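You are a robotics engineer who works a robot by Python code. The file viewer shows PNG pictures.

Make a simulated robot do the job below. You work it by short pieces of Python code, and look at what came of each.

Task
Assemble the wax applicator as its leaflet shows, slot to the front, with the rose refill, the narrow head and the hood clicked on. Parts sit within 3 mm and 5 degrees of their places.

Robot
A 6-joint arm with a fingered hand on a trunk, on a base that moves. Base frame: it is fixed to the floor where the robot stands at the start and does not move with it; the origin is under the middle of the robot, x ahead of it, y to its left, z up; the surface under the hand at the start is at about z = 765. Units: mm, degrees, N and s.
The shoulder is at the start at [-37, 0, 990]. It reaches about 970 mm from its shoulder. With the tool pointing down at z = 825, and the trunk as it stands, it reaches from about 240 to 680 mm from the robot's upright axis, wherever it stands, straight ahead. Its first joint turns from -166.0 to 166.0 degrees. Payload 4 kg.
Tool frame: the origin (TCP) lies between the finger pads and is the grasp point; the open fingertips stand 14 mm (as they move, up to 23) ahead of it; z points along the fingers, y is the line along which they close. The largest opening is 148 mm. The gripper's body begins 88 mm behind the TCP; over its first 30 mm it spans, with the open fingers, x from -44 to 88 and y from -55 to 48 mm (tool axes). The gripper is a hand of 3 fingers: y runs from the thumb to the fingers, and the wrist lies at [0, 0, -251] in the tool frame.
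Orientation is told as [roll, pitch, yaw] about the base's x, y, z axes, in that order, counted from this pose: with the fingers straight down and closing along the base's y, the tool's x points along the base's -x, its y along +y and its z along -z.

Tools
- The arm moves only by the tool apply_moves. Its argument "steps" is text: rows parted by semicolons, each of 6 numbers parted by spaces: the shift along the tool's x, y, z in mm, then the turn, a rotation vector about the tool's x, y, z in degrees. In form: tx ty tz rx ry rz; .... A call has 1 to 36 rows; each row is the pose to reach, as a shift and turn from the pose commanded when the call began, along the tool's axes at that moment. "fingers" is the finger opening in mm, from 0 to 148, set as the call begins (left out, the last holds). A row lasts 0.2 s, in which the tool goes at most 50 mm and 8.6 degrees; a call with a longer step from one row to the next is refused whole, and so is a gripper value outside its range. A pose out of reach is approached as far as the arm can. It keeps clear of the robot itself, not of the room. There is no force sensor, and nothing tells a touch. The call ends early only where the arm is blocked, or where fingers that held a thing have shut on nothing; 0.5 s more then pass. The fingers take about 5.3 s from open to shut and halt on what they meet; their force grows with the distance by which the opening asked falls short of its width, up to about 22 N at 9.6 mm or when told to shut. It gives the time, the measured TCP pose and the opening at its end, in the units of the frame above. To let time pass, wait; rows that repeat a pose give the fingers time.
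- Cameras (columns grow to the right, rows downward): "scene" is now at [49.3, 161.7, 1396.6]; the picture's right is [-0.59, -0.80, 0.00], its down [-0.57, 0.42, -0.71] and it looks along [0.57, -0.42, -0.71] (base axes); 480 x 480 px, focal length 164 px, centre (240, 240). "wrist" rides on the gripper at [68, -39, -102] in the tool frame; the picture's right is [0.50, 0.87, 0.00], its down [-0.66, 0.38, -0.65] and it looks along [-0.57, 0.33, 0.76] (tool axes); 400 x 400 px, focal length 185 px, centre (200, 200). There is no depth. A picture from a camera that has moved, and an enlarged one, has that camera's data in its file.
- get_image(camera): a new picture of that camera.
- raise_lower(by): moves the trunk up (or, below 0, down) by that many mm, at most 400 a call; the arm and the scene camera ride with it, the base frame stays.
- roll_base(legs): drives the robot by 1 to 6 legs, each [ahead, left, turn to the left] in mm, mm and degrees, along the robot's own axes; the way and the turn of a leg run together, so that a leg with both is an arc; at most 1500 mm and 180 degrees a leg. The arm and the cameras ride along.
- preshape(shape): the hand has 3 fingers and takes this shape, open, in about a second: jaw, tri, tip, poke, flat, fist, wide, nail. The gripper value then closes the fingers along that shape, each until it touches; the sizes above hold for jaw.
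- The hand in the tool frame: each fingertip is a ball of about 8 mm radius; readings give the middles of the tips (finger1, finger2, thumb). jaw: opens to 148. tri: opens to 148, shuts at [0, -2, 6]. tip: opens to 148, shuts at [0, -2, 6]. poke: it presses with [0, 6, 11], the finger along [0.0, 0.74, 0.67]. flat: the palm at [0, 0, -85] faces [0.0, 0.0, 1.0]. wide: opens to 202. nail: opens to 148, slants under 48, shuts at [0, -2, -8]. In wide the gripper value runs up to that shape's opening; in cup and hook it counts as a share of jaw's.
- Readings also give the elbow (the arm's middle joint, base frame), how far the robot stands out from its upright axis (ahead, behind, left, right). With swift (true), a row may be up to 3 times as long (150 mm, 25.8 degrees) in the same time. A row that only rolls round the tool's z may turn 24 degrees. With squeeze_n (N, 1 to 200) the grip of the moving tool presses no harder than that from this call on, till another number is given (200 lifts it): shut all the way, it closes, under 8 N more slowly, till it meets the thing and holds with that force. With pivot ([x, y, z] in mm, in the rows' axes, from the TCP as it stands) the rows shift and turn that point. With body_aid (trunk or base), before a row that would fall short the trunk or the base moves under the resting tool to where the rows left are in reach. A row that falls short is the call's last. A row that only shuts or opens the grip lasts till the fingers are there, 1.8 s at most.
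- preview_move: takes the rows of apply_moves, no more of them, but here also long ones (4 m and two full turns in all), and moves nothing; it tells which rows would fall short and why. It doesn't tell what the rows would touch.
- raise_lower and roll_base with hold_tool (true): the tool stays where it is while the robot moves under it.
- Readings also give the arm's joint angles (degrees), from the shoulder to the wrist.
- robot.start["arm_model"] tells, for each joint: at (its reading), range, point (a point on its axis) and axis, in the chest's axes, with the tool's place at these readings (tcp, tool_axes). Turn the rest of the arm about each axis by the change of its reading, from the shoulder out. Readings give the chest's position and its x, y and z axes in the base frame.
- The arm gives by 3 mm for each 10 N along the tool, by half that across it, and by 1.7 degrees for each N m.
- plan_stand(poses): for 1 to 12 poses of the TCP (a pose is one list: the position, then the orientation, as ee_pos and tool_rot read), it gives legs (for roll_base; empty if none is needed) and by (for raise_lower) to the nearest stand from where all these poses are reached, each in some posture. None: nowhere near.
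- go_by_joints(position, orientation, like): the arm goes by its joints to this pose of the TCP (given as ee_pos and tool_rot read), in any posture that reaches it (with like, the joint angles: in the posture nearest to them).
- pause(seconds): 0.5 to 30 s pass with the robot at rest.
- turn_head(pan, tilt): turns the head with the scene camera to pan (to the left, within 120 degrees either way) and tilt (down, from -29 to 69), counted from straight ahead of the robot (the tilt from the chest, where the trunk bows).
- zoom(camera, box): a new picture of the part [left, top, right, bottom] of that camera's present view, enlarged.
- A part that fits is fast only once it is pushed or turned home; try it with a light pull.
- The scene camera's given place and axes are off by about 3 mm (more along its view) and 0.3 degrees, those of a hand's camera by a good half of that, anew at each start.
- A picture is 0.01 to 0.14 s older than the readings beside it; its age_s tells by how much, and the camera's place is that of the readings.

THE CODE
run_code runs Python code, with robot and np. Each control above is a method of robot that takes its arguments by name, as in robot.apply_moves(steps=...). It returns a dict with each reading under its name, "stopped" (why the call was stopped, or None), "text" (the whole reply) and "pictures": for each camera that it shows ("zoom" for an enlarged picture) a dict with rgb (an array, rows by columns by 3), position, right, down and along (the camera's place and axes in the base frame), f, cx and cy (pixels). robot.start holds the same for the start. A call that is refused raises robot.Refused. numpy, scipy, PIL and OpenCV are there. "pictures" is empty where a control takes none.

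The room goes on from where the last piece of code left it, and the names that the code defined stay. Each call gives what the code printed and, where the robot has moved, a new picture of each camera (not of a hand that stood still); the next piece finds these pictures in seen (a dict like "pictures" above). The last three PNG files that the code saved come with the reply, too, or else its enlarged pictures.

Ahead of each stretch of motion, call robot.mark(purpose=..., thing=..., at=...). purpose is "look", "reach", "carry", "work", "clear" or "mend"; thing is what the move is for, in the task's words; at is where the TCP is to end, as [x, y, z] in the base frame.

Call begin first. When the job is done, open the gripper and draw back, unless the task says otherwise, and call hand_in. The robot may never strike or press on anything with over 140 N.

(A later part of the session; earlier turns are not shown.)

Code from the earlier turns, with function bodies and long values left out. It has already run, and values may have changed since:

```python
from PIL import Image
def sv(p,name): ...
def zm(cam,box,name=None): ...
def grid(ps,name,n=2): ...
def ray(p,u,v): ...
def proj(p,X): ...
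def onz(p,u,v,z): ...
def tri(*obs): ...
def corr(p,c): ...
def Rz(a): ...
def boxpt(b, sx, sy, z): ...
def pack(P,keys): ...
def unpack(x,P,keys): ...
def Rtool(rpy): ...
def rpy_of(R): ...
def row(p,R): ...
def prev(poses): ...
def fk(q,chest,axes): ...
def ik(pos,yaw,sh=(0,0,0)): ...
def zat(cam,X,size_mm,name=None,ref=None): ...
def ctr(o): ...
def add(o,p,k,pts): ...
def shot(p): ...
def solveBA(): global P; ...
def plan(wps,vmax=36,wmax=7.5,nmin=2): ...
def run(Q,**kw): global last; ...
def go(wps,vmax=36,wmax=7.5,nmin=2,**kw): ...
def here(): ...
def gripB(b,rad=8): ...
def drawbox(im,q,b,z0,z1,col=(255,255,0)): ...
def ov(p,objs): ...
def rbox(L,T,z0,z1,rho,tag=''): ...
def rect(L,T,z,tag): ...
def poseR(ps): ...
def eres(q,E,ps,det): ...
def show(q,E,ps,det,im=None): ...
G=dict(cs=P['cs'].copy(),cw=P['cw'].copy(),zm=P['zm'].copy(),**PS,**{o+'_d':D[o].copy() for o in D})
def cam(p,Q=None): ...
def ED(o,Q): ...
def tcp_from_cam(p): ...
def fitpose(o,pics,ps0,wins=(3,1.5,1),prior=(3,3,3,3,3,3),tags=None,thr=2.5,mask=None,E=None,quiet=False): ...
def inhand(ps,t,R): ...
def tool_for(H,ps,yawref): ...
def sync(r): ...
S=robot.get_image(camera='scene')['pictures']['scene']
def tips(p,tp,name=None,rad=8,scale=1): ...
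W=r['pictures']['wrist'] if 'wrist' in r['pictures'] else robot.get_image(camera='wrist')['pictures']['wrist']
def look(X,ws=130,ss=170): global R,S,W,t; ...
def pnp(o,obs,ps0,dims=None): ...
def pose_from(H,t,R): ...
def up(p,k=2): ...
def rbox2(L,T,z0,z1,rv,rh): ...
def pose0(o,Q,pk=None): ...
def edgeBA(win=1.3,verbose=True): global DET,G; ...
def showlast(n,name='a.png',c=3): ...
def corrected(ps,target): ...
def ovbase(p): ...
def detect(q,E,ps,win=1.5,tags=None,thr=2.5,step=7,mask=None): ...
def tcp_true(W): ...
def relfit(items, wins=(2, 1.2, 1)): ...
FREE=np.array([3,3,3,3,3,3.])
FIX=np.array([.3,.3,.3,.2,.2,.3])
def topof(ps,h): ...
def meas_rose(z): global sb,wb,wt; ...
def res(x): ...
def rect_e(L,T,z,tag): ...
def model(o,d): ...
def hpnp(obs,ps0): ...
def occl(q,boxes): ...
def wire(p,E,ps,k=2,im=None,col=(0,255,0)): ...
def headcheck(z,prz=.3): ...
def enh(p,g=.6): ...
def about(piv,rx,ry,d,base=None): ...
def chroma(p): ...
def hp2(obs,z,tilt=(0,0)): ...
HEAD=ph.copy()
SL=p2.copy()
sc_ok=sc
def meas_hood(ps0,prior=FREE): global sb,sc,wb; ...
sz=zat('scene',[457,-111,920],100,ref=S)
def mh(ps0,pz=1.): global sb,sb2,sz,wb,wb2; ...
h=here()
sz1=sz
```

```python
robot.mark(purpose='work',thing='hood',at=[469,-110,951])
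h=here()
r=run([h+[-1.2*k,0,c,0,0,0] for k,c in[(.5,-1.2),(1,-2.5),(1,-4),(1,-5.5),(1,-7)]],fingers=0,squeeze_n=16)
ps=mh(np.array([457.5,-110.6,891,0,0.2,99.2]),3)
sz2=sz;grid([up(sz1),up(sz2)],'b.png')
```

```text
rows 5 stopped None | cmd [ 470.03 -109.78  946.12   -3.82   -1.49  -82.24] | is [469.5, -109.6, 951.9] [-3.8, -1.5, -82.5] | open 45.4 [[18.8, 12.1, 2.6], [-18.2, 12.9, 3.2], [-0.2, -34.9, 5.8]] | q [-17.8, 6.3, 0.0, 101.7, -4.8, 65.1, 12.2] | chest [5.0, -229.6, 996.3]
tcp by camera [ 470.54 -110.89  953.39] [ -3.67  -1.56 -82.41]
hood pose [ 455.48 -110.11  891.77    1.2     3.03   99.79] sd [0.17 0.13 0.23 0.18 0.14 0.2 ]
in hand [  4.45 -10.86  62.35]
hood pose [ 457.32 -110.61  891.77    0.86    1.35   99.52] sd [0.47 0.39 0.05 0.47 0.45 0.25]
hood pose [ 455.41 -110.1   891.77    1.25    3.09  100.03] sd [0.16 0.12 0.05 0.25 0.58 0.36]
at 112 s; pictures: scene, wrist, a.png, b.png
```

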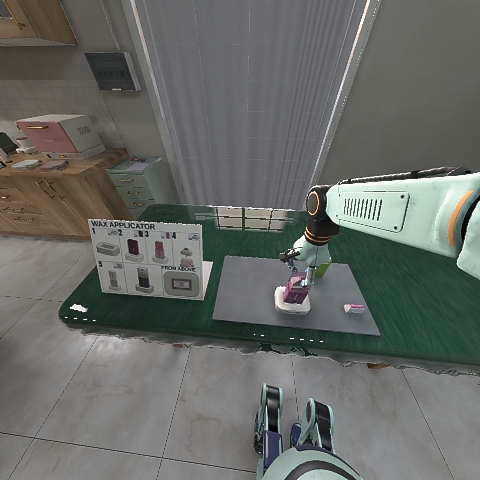

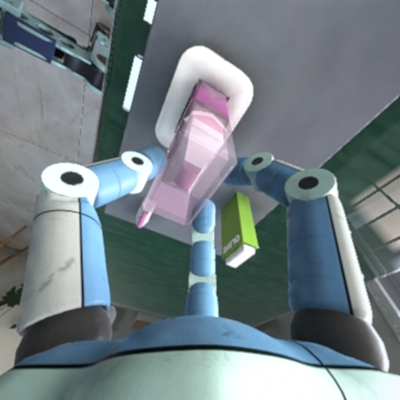

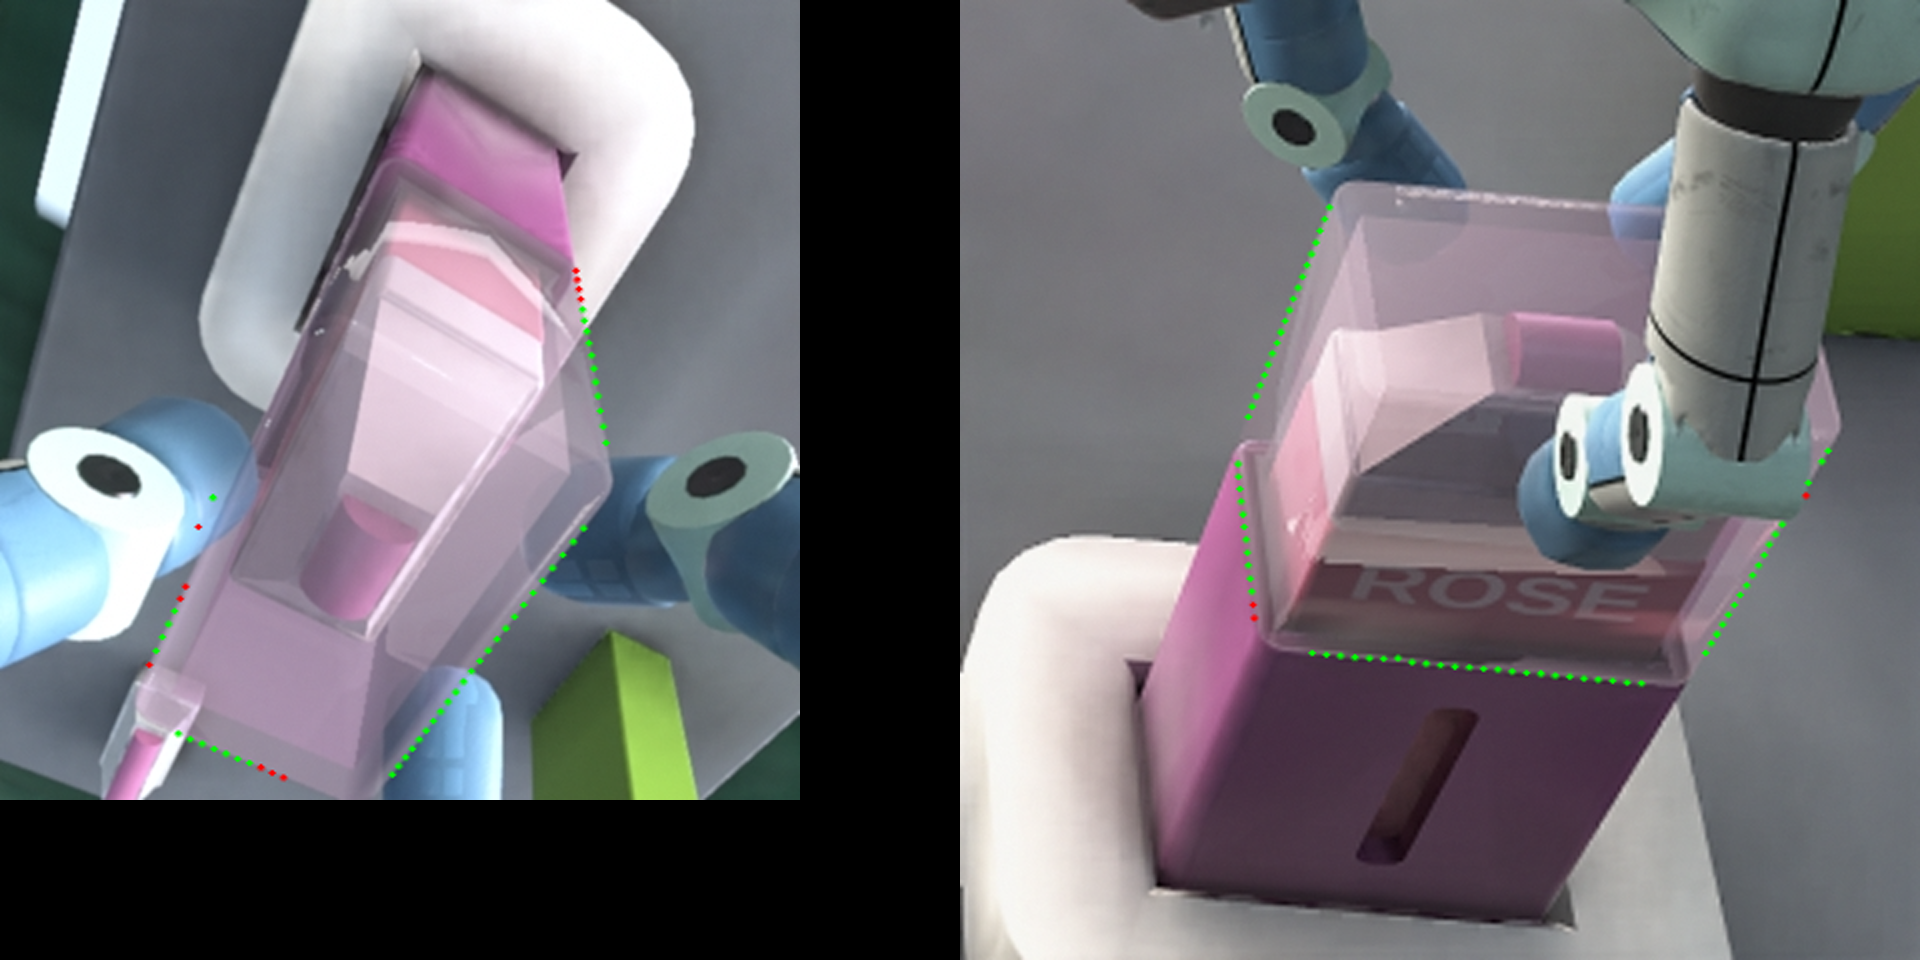

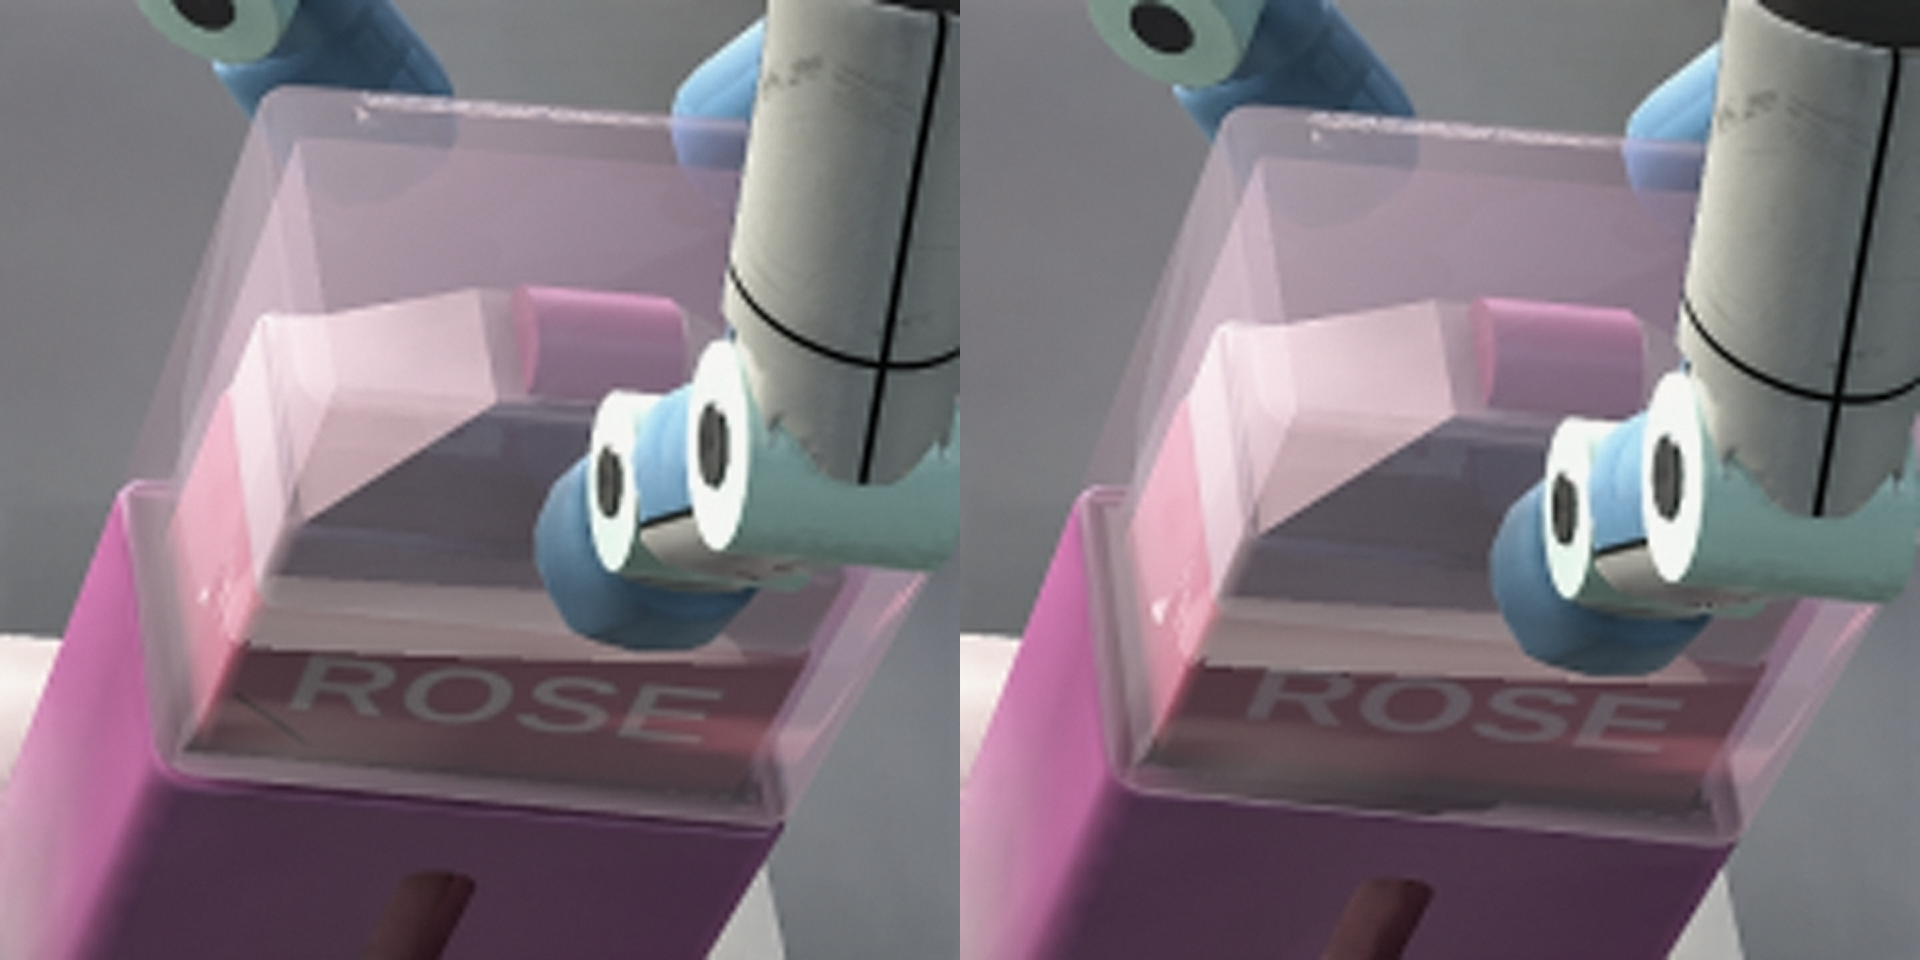

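```python
sc1=zat('scene',[457,-111,880],180,ref=S);w1=zm('wrist',[140,50,270,180])
h=here()
r=run([h+[0,0,c,0,0,0] for c in(3,6.5,9,11,13)])
sc2=zat('scene',[457,-111,880],180,ref=S);w2=zm('wrist',[140,50,270,180]);sz3=zat('scene',[457,-111,920],100,ref=S)
grid([up(sc1),up(sc2)],'a.png');grid([up(sz2),up(sz3)],'b.png');grid([up(w1),up(w2)],'c.png')
```

```text
rows 5 stopped None | cmd [ 470.03 -109.78  959.12   -3.82   -1.49  -82.24] | is [469.1, -109.7, 957.3] [-3.8, -1.4, -82.4] | open 44.6 [[19.4, 13.2, 3.6], [-18.2, 12.9, 3.2], [-0.2, -34.9, 5.8]] | q [-17.7, 6.0, 0.0, 101.0, -4.6, 66.1, 12.0] | chest [5.6, -229.2, 996.2]
at 114 s; pictures: scene, wrist, a.png, b.png, c.png
```

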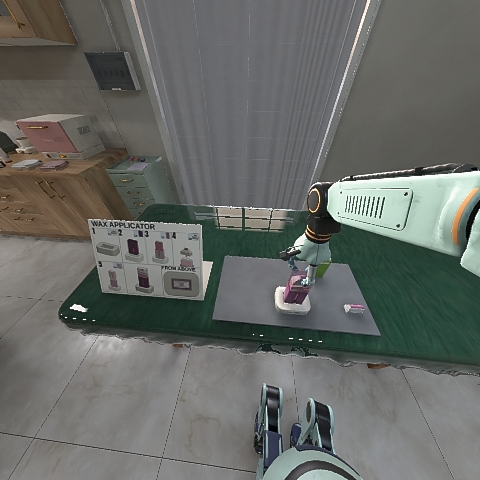

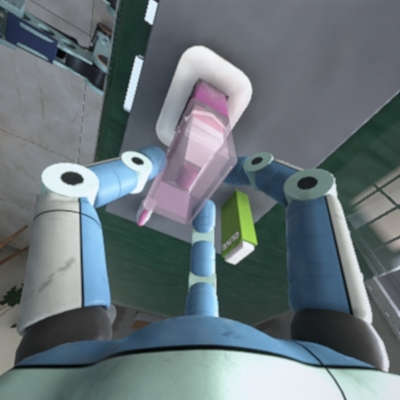

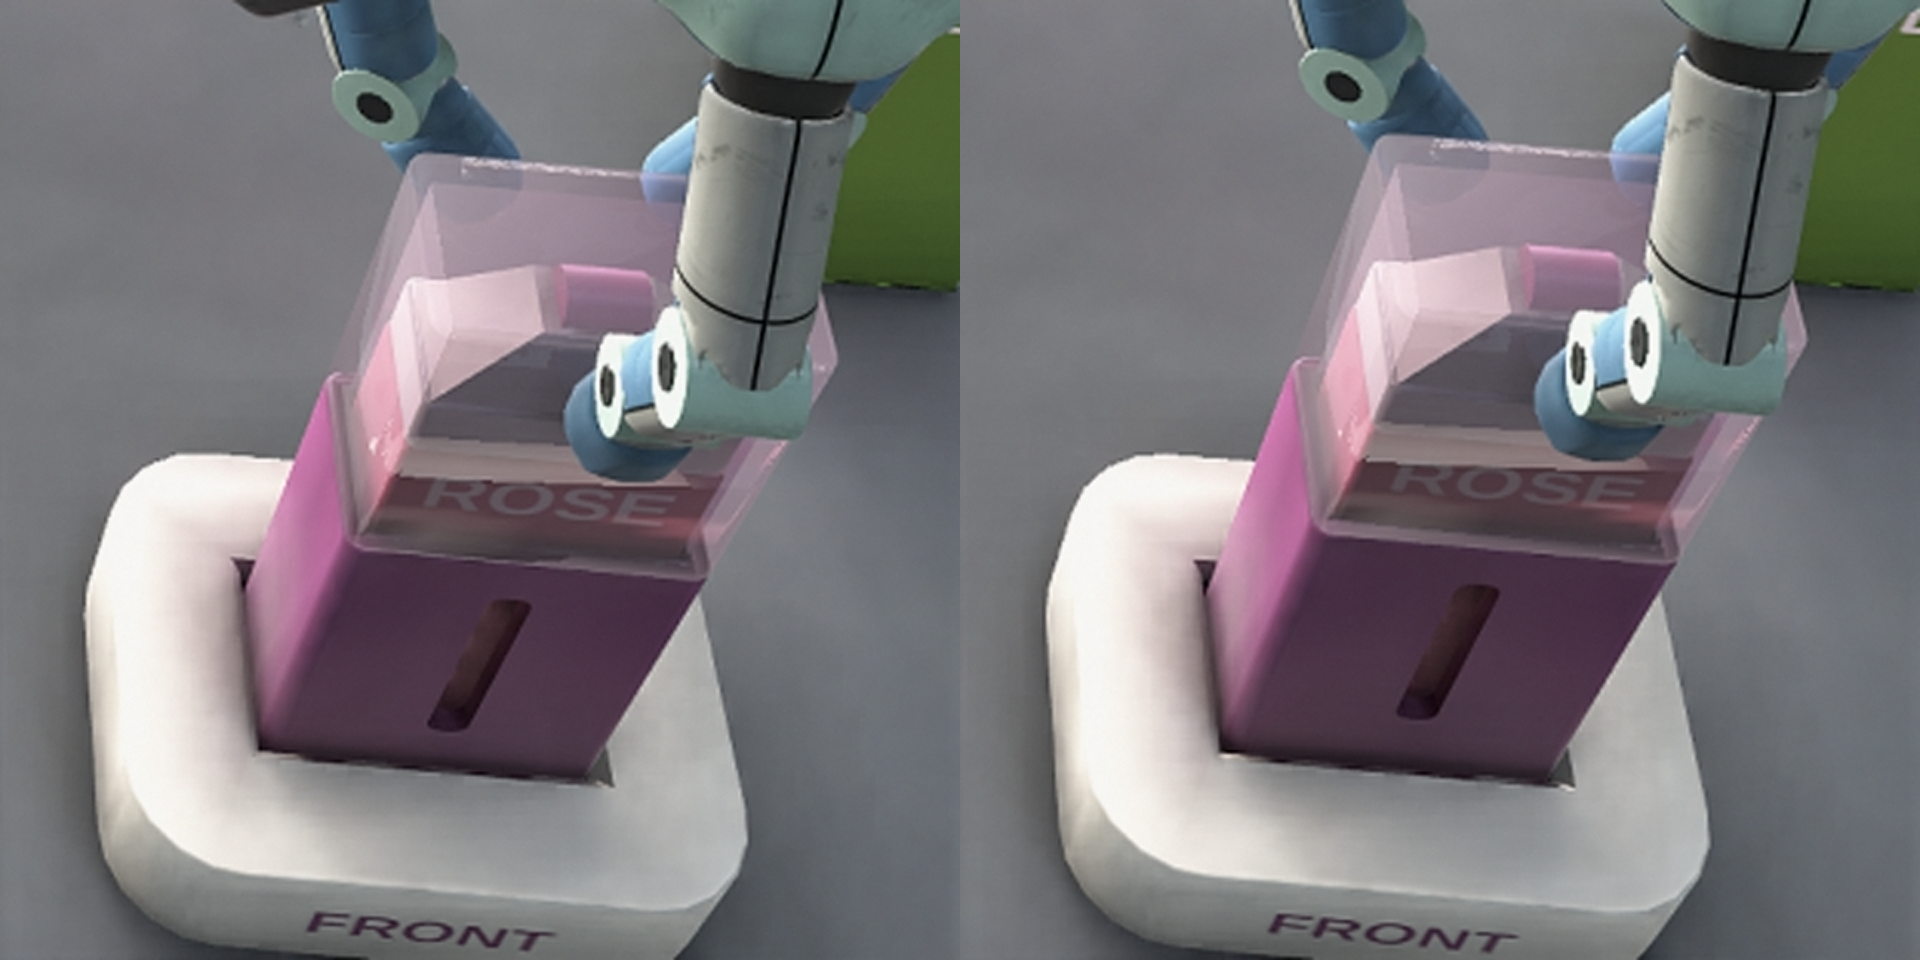

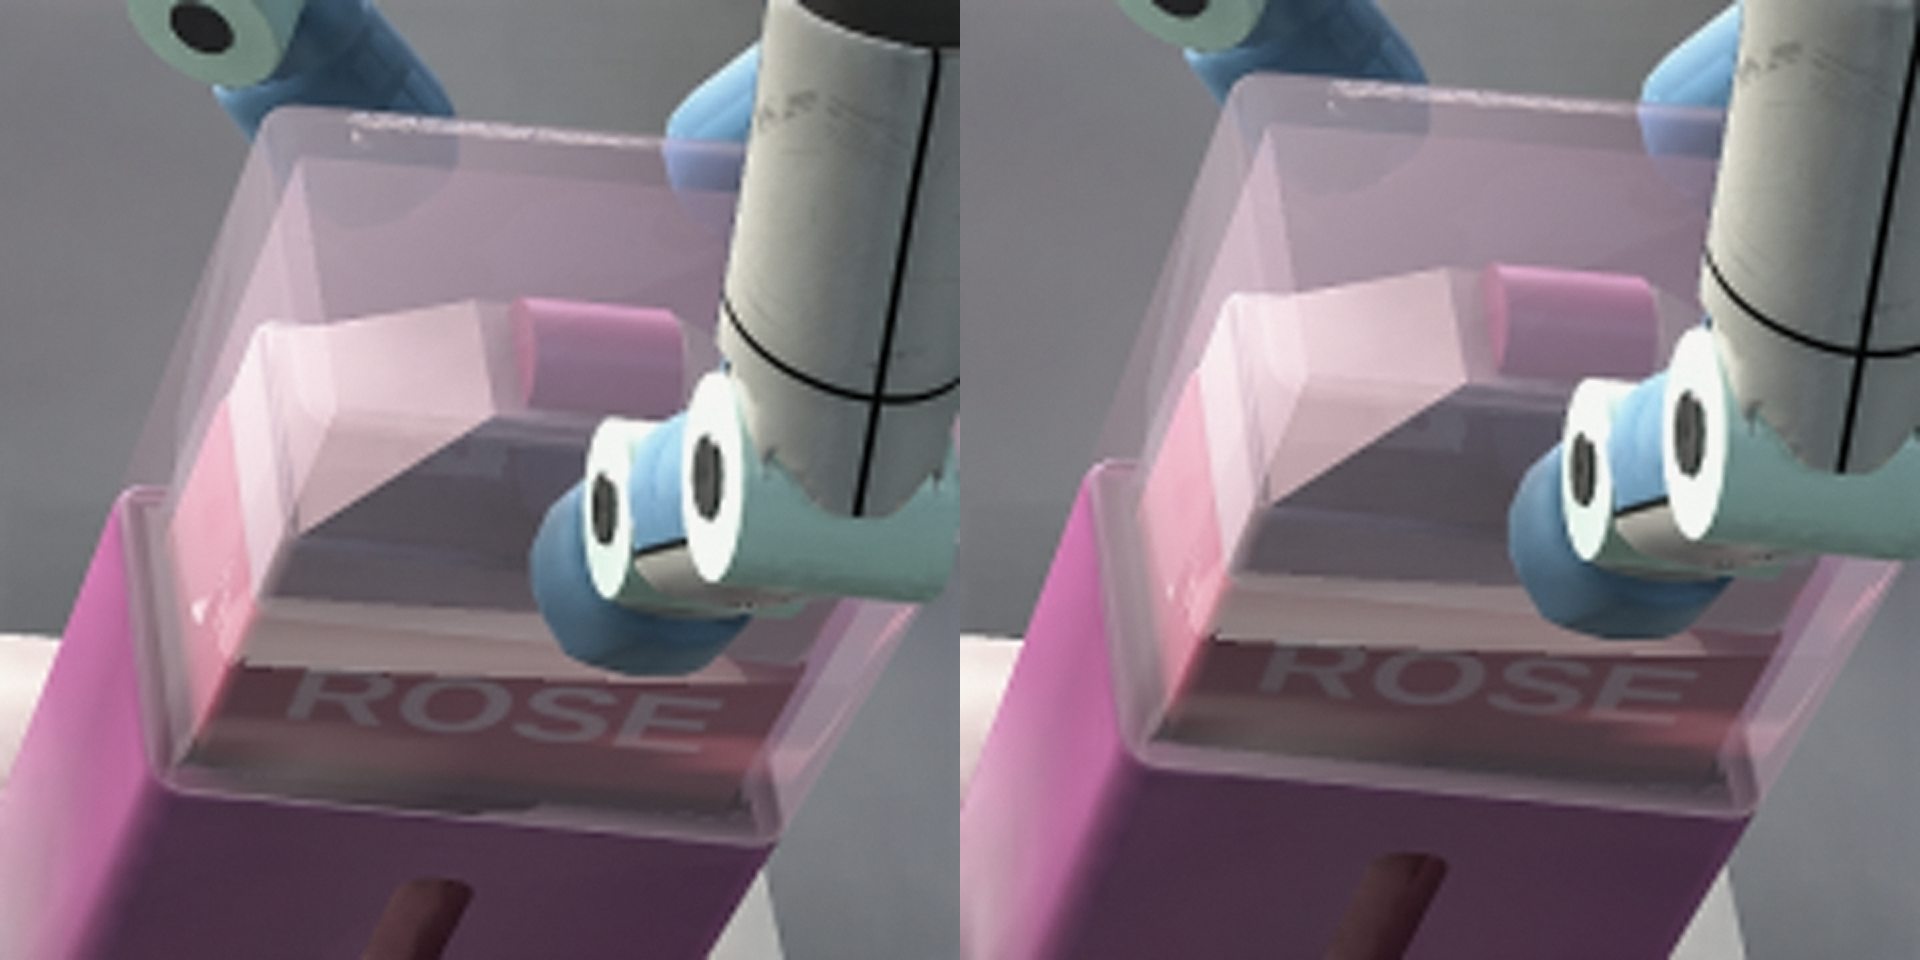

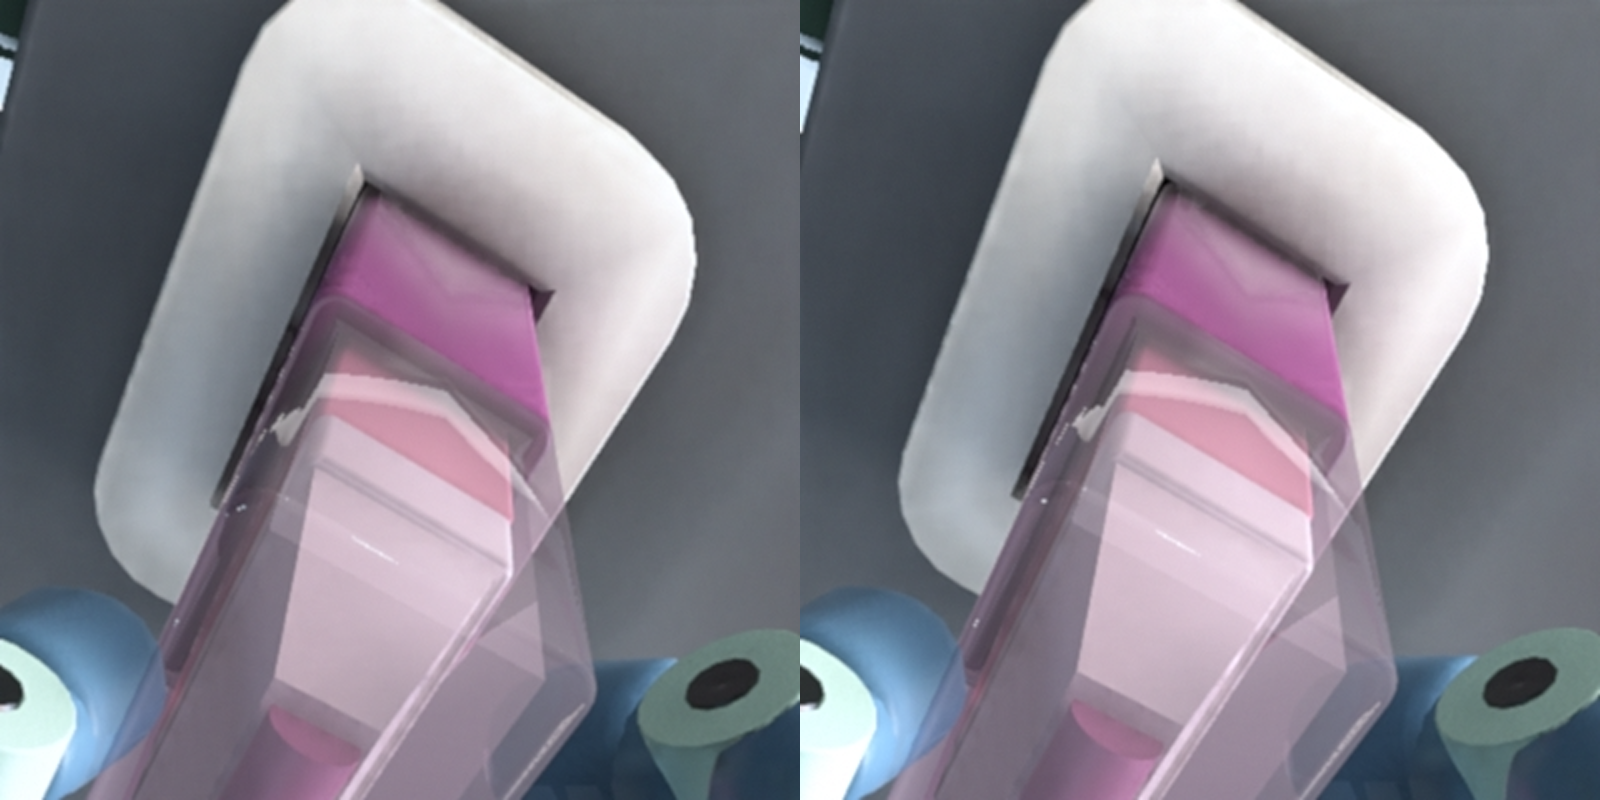

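```python
h=here()
r=run([h+[-.3*k,.2*k,c,0,0,0] for k,c in[(.5,-3),(1,-6.5),(1,-9.5),(1,-11.5),(1,-8)]])
robot.mark(purpose='clear',thing='hood',at=[485,-110,1070])
r=run([here()],fingers=84,squeeze_n=200)
if r['opening']>75:
    h=here()
    r=go([h+[2,0,45,1,.5,0],[485,-110,1070,0,0,-82]],vmax=30)
wb,sb=look([457,-110,910],150,150);sb=zat('scene',[457,-110,925],125,ref=S);sc=zat('scene',[457,-111,870],200,ref=S);sa=zat('scene',[520,-180,820],520,ref=S)
Image.fromarray(up(sc)).save('a.png');grid([up(wb),up(sb)],'b.png');Image.fromarray(up(sa)).save('c.png')
```

```text
rows 5 stopped None | cmd [ 469.73 -109.58  951.12   -3.82   -1.49  -82.24] | is [469.7, -110.5, 953.0] [-4.0, -1.4, -82.4] | open 44.8 [[18.7, 12.3, 4.5], [-18.2, 12.9, 3.2], [-0.2, -34.9, 5.8]] | q [-17.6, 6.4, 0.0, 101.3, -4.6, 65.5, 11.9] | chest [5.2, -229.3, 996.2]
rows 1 stopped None | cmd [ 469.73 -109.58  951.12   -3.82   -1.49  -82.24] | is [470.2, -110.7, 951.1] [-3.8, -1.4, -82.4] | open 83.6 [[42.5, 25.4, 5.5], [-42.8, 25.1, 6.4], [0.0, -49.5, 6.2]] | q [-17.6, 6.4, 0.0, 101.5, -4.7, 65.2, 12.0] | chest [5.4, -229.2, 996.2]
rows 6 stopped None | cmd [ 485. -110. 1070.    0.   -0.  -82.] | is [482.0, -109.7, 1069.9] [0.1, 0.0, -82.0] | open 83.7 [[42.5, 25.4, 5.5], [-42.8, 25.1, 6.4], [0.0, -49.5, 6.2]] | q [-17.8, 1.1, 0.0, 88.5, -3.7, 79.4, 10.1] | chest [5.3, -229.3, 996.2]
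tcp by camera [ 480.65 -109.94 1070.83] [  0.    -0.11 -81.97]
at 118 s; pictures: scene, wrist, a.png, b.png, c.png
```

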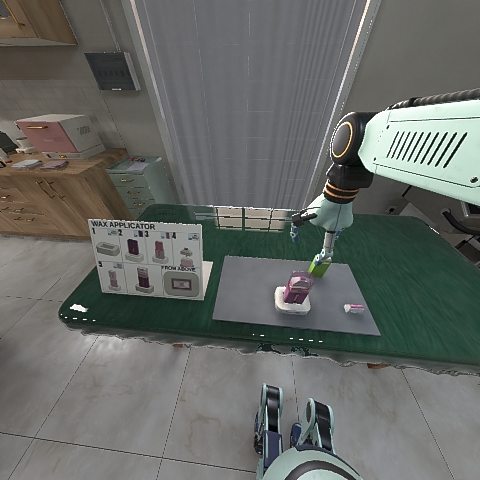

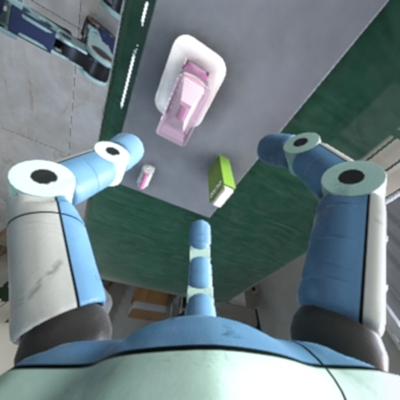

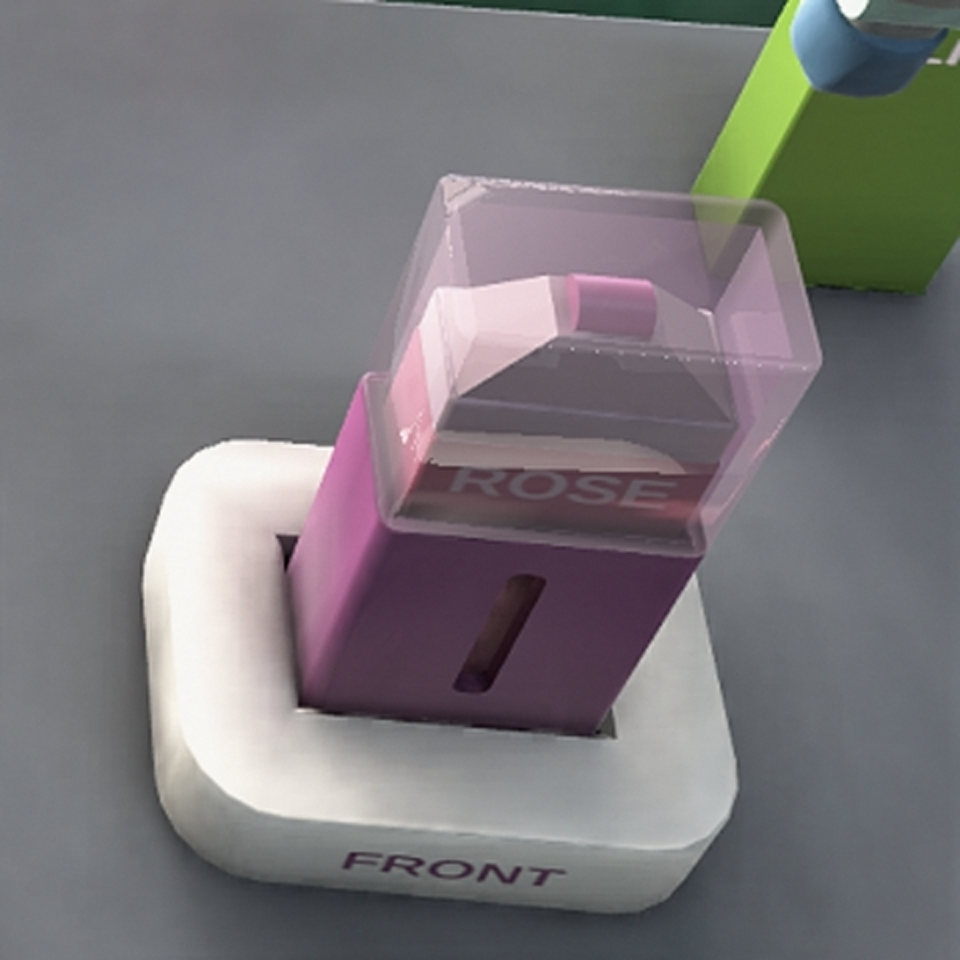

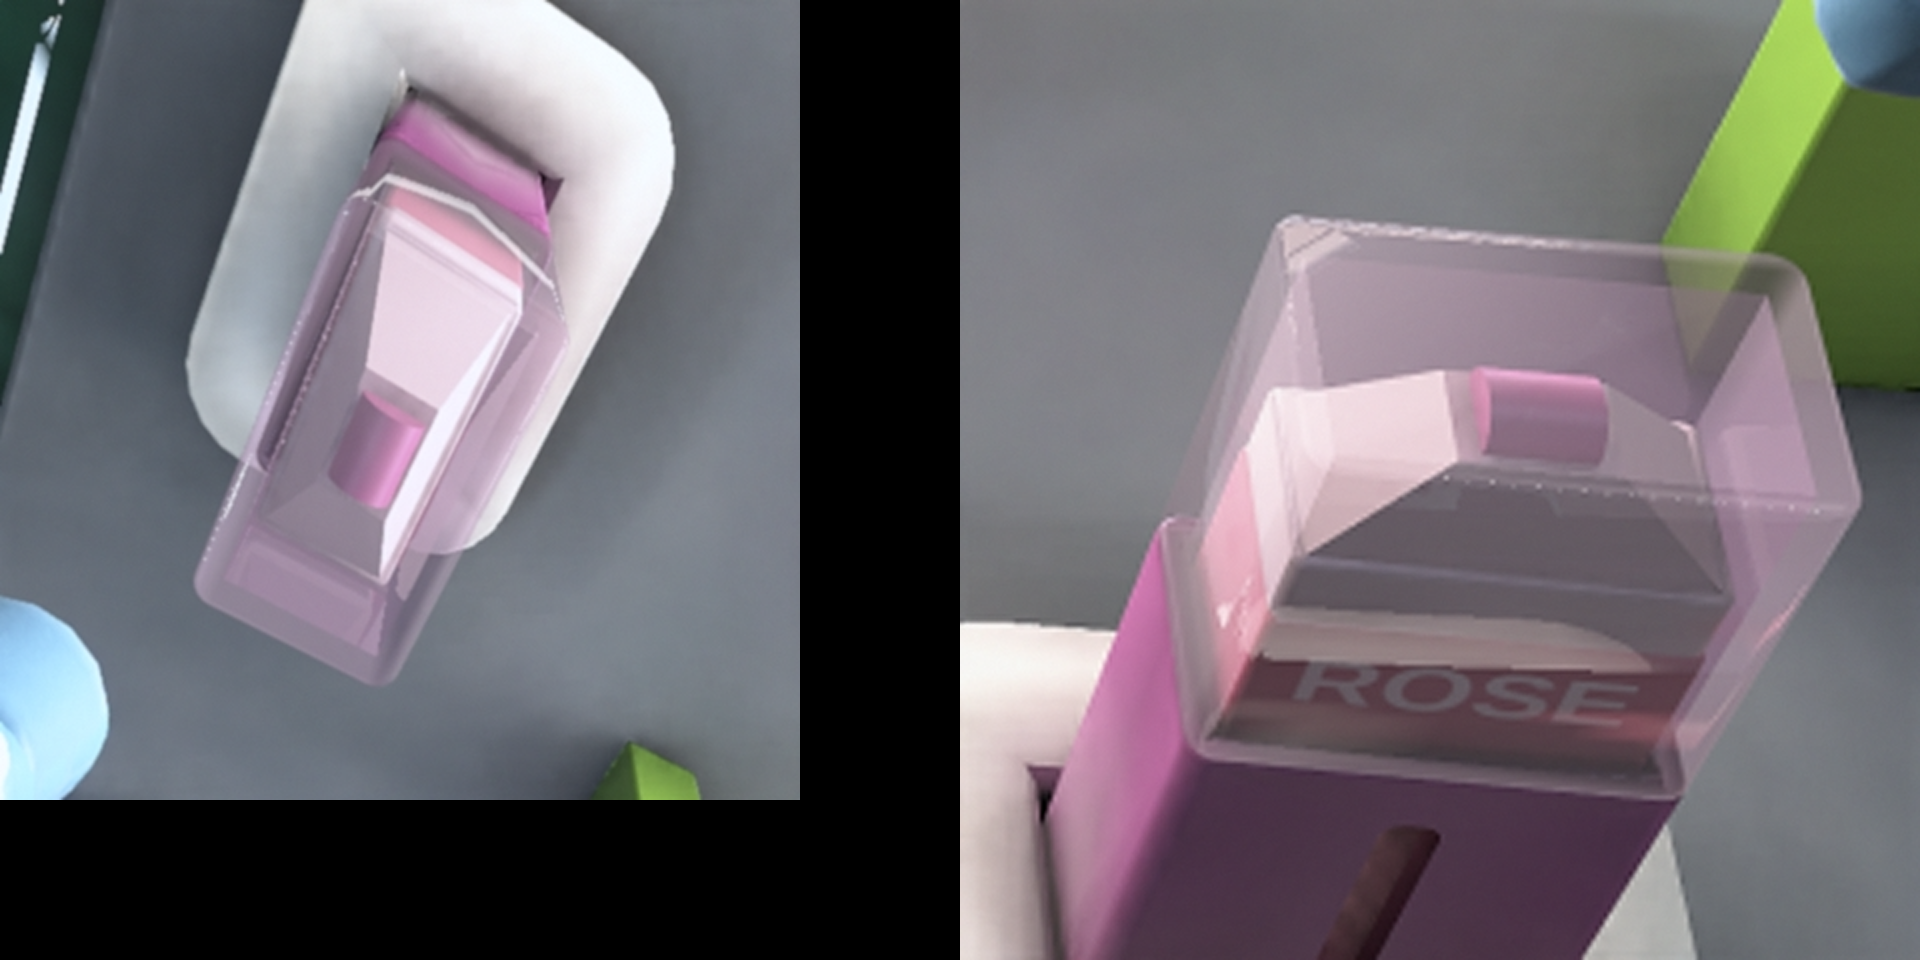

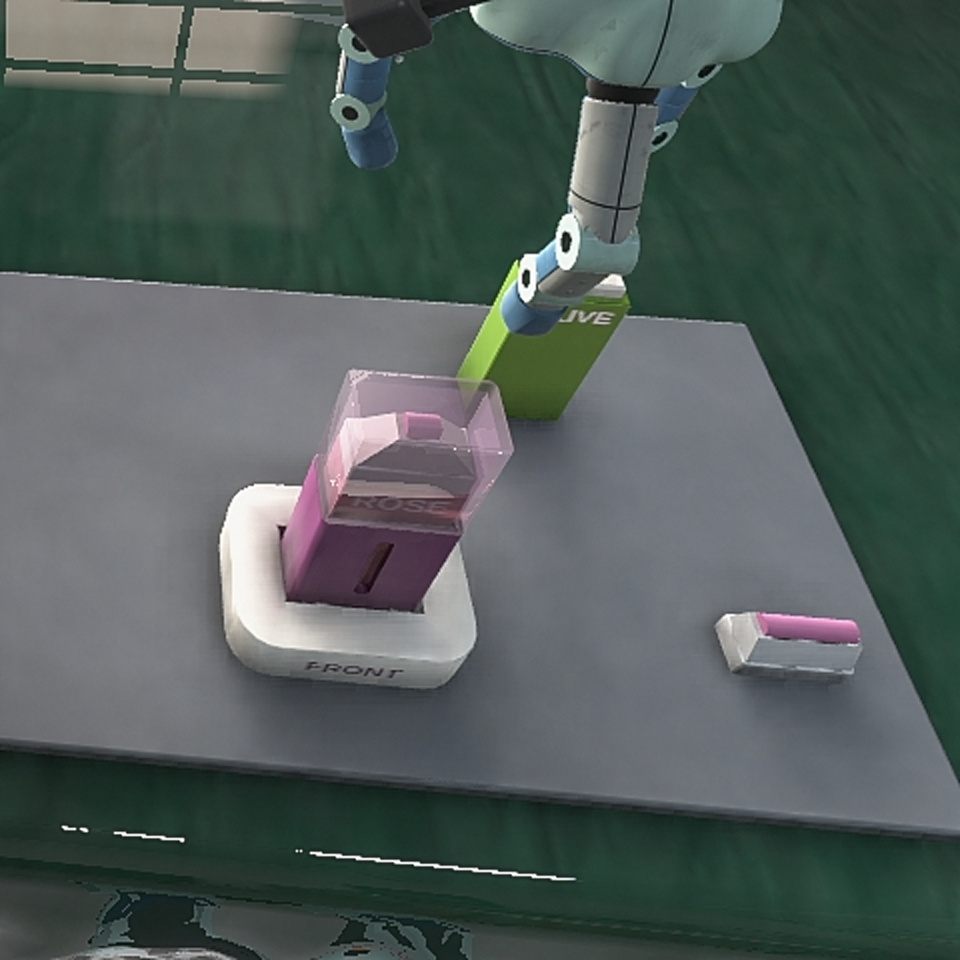

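```python
wo=zat('wrist',ctr('ol'),150,ref=W)
(pd,p2,po),ims=relfit([('hood',[chroma(wb),chroma(sb)],[457.3,-110.6,890.7,0,0,99.3],FREE,0,1.2),('sl',[sc,sb,wb],SL,np.array([1,1,1,1,1,1.]),lambda X,c,tag:X[2]>815 and tag=='v',2.5),('ol',[wo],pose0('ol',G),FIX*.5,0,2.5)],wins=(2.5,1.5,1))
print('base',G['base_p'],'sleeve top',topof(p2,102))
OB=[(wb,1,1,3,386,234),(wb,1,-1,3,513,306),(wb,1,1,2,367,368),(wb,1,-1,2,438,408),(wb,-1,-1,3,383,577),(wb,-1,-1,2,385,511),(wb,-1,1,3,264,519),(sb,1,1,2,499,461),(sb,1,-1,2,484,371),(sb,1,1,3,344,555),(sb,-1,1,3,761,594),(sb,1,-1,1,313,387),(sb,-1,-1,1,735,422)]
ph=hpnp([(p,a,b,c,u/2,v/2) for p,a,b,c,u,v in OB],HEAD)
sc3=zat('scene',[457,-111,870],160,ref=S)
grid([up(sc_ok),up(ovbase(sc3))],'a.png');grid(ims[:3],'b.png',3)
```

```text
hood [ 456.13 -110.44  890.51    0.67    0.26   99.51] sd [0.34 0.28 0.6  0.21 0.24 0.24]
sl [ 456.44 -110.64  789.04    0.15    0.12  -80.53] sd [0.73 0.44 1.   0.33 0.67 0.87]
ol [ 610.87 -205.9   778.25   -0.03    0.04   99.64] sd [0.15 0.14 0.15 0.09 0.08 0.14]
base [ 456.71 -110.24   99.56] sleeve top [ 456.65 -110.91  891.04]
pnp [ 456.6  -110.99  917.62    0.13   -0.61   99.4 ] [-0.1 -0.9  0.1  0.5 -0.3 -0.2  0.   0.3 -0.3  0.5 -0.   1.8  0.2 -0.2 -0.1 -0.  -0.2 -0.2 -0.2  0.5  0.1  0.  -0.6  0.1 -0.3  0. ]
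at 118 s; pictures: a.png, b.png
```

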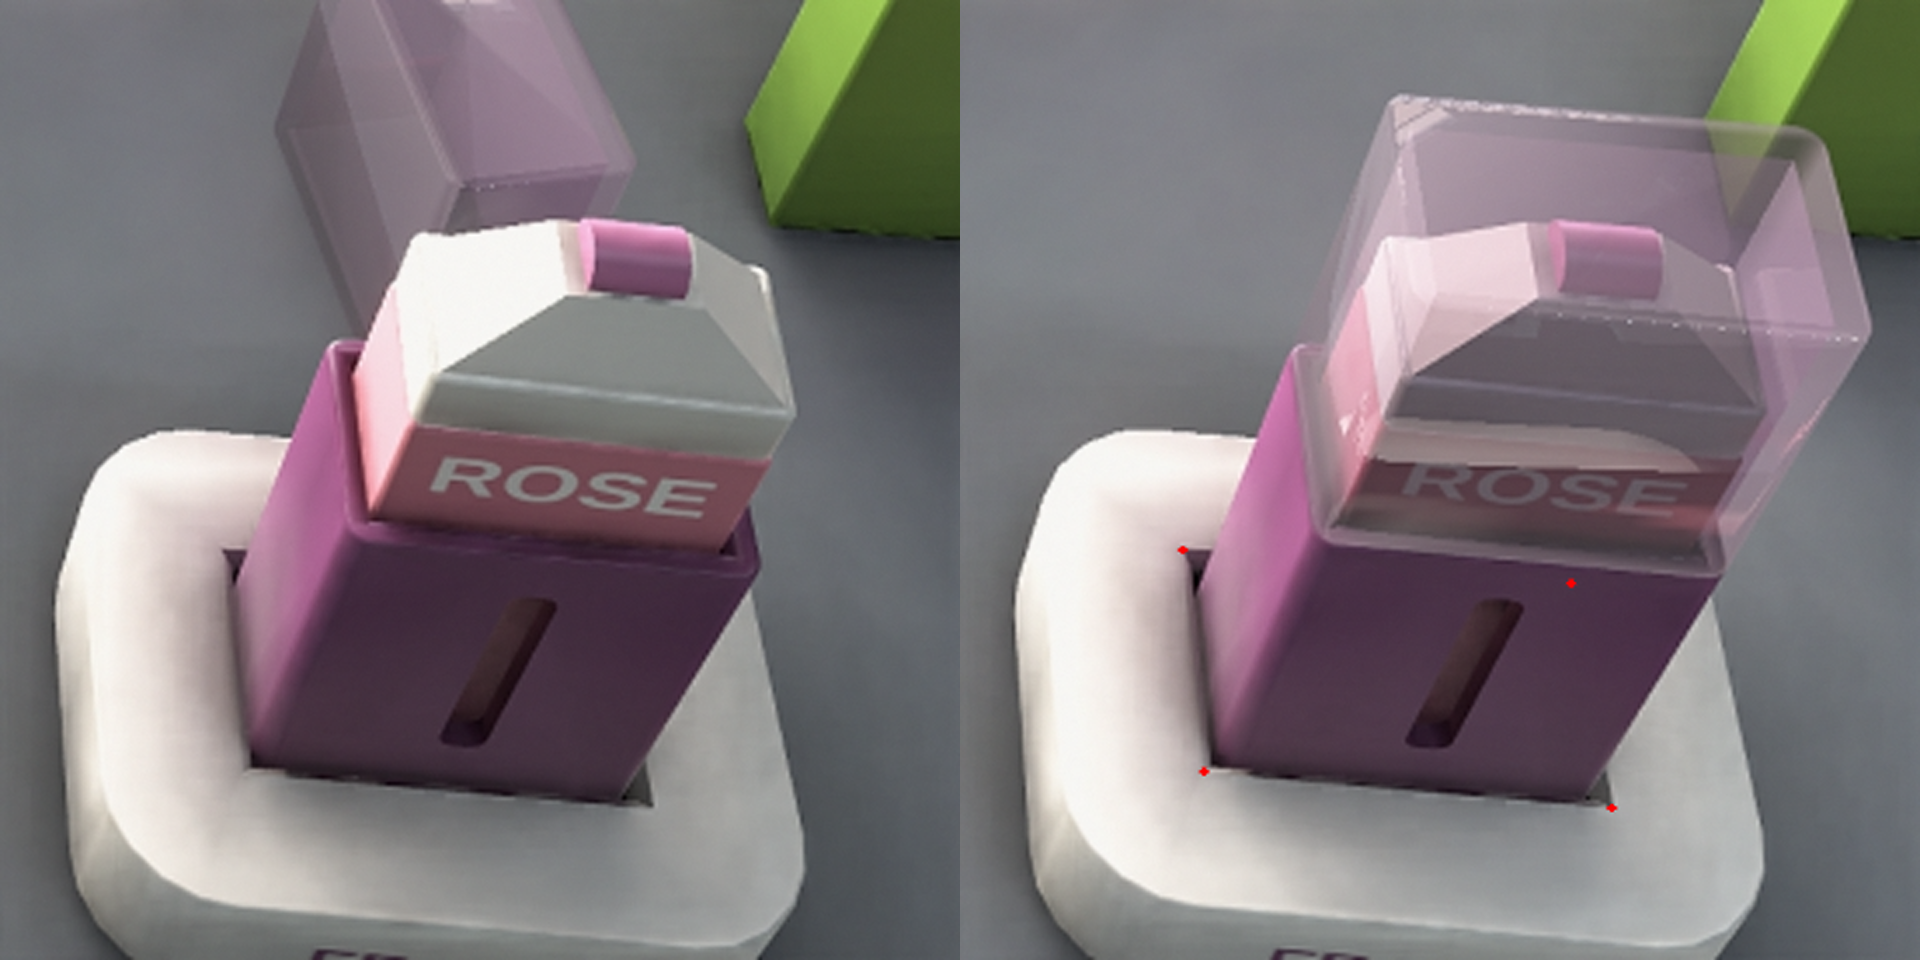

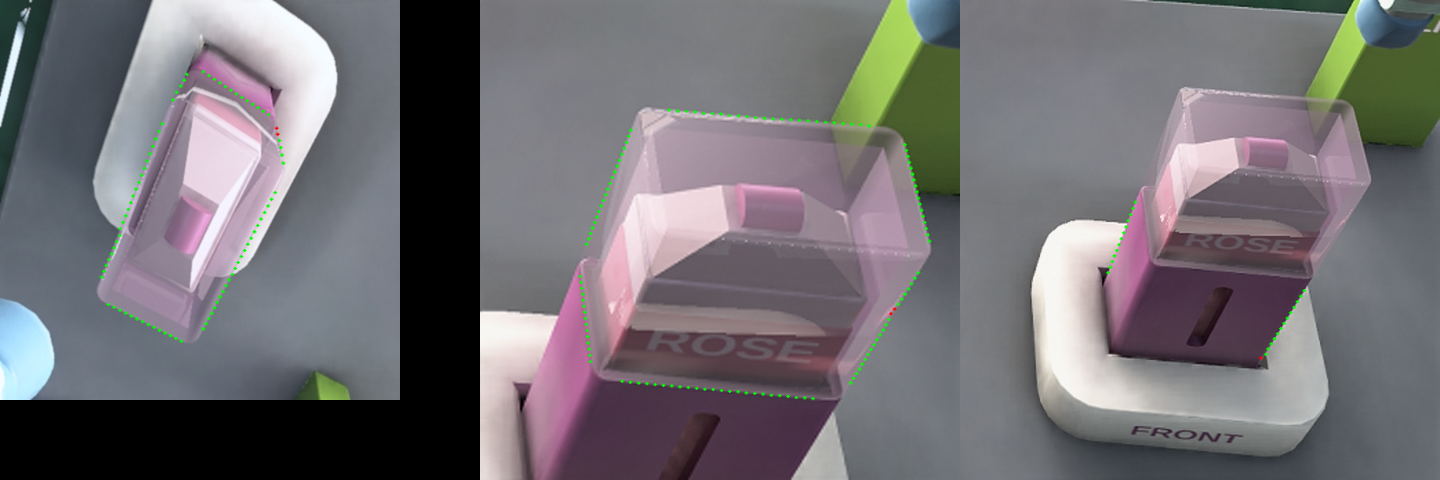

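Request:
hand_in()

```text
Handed in.
```

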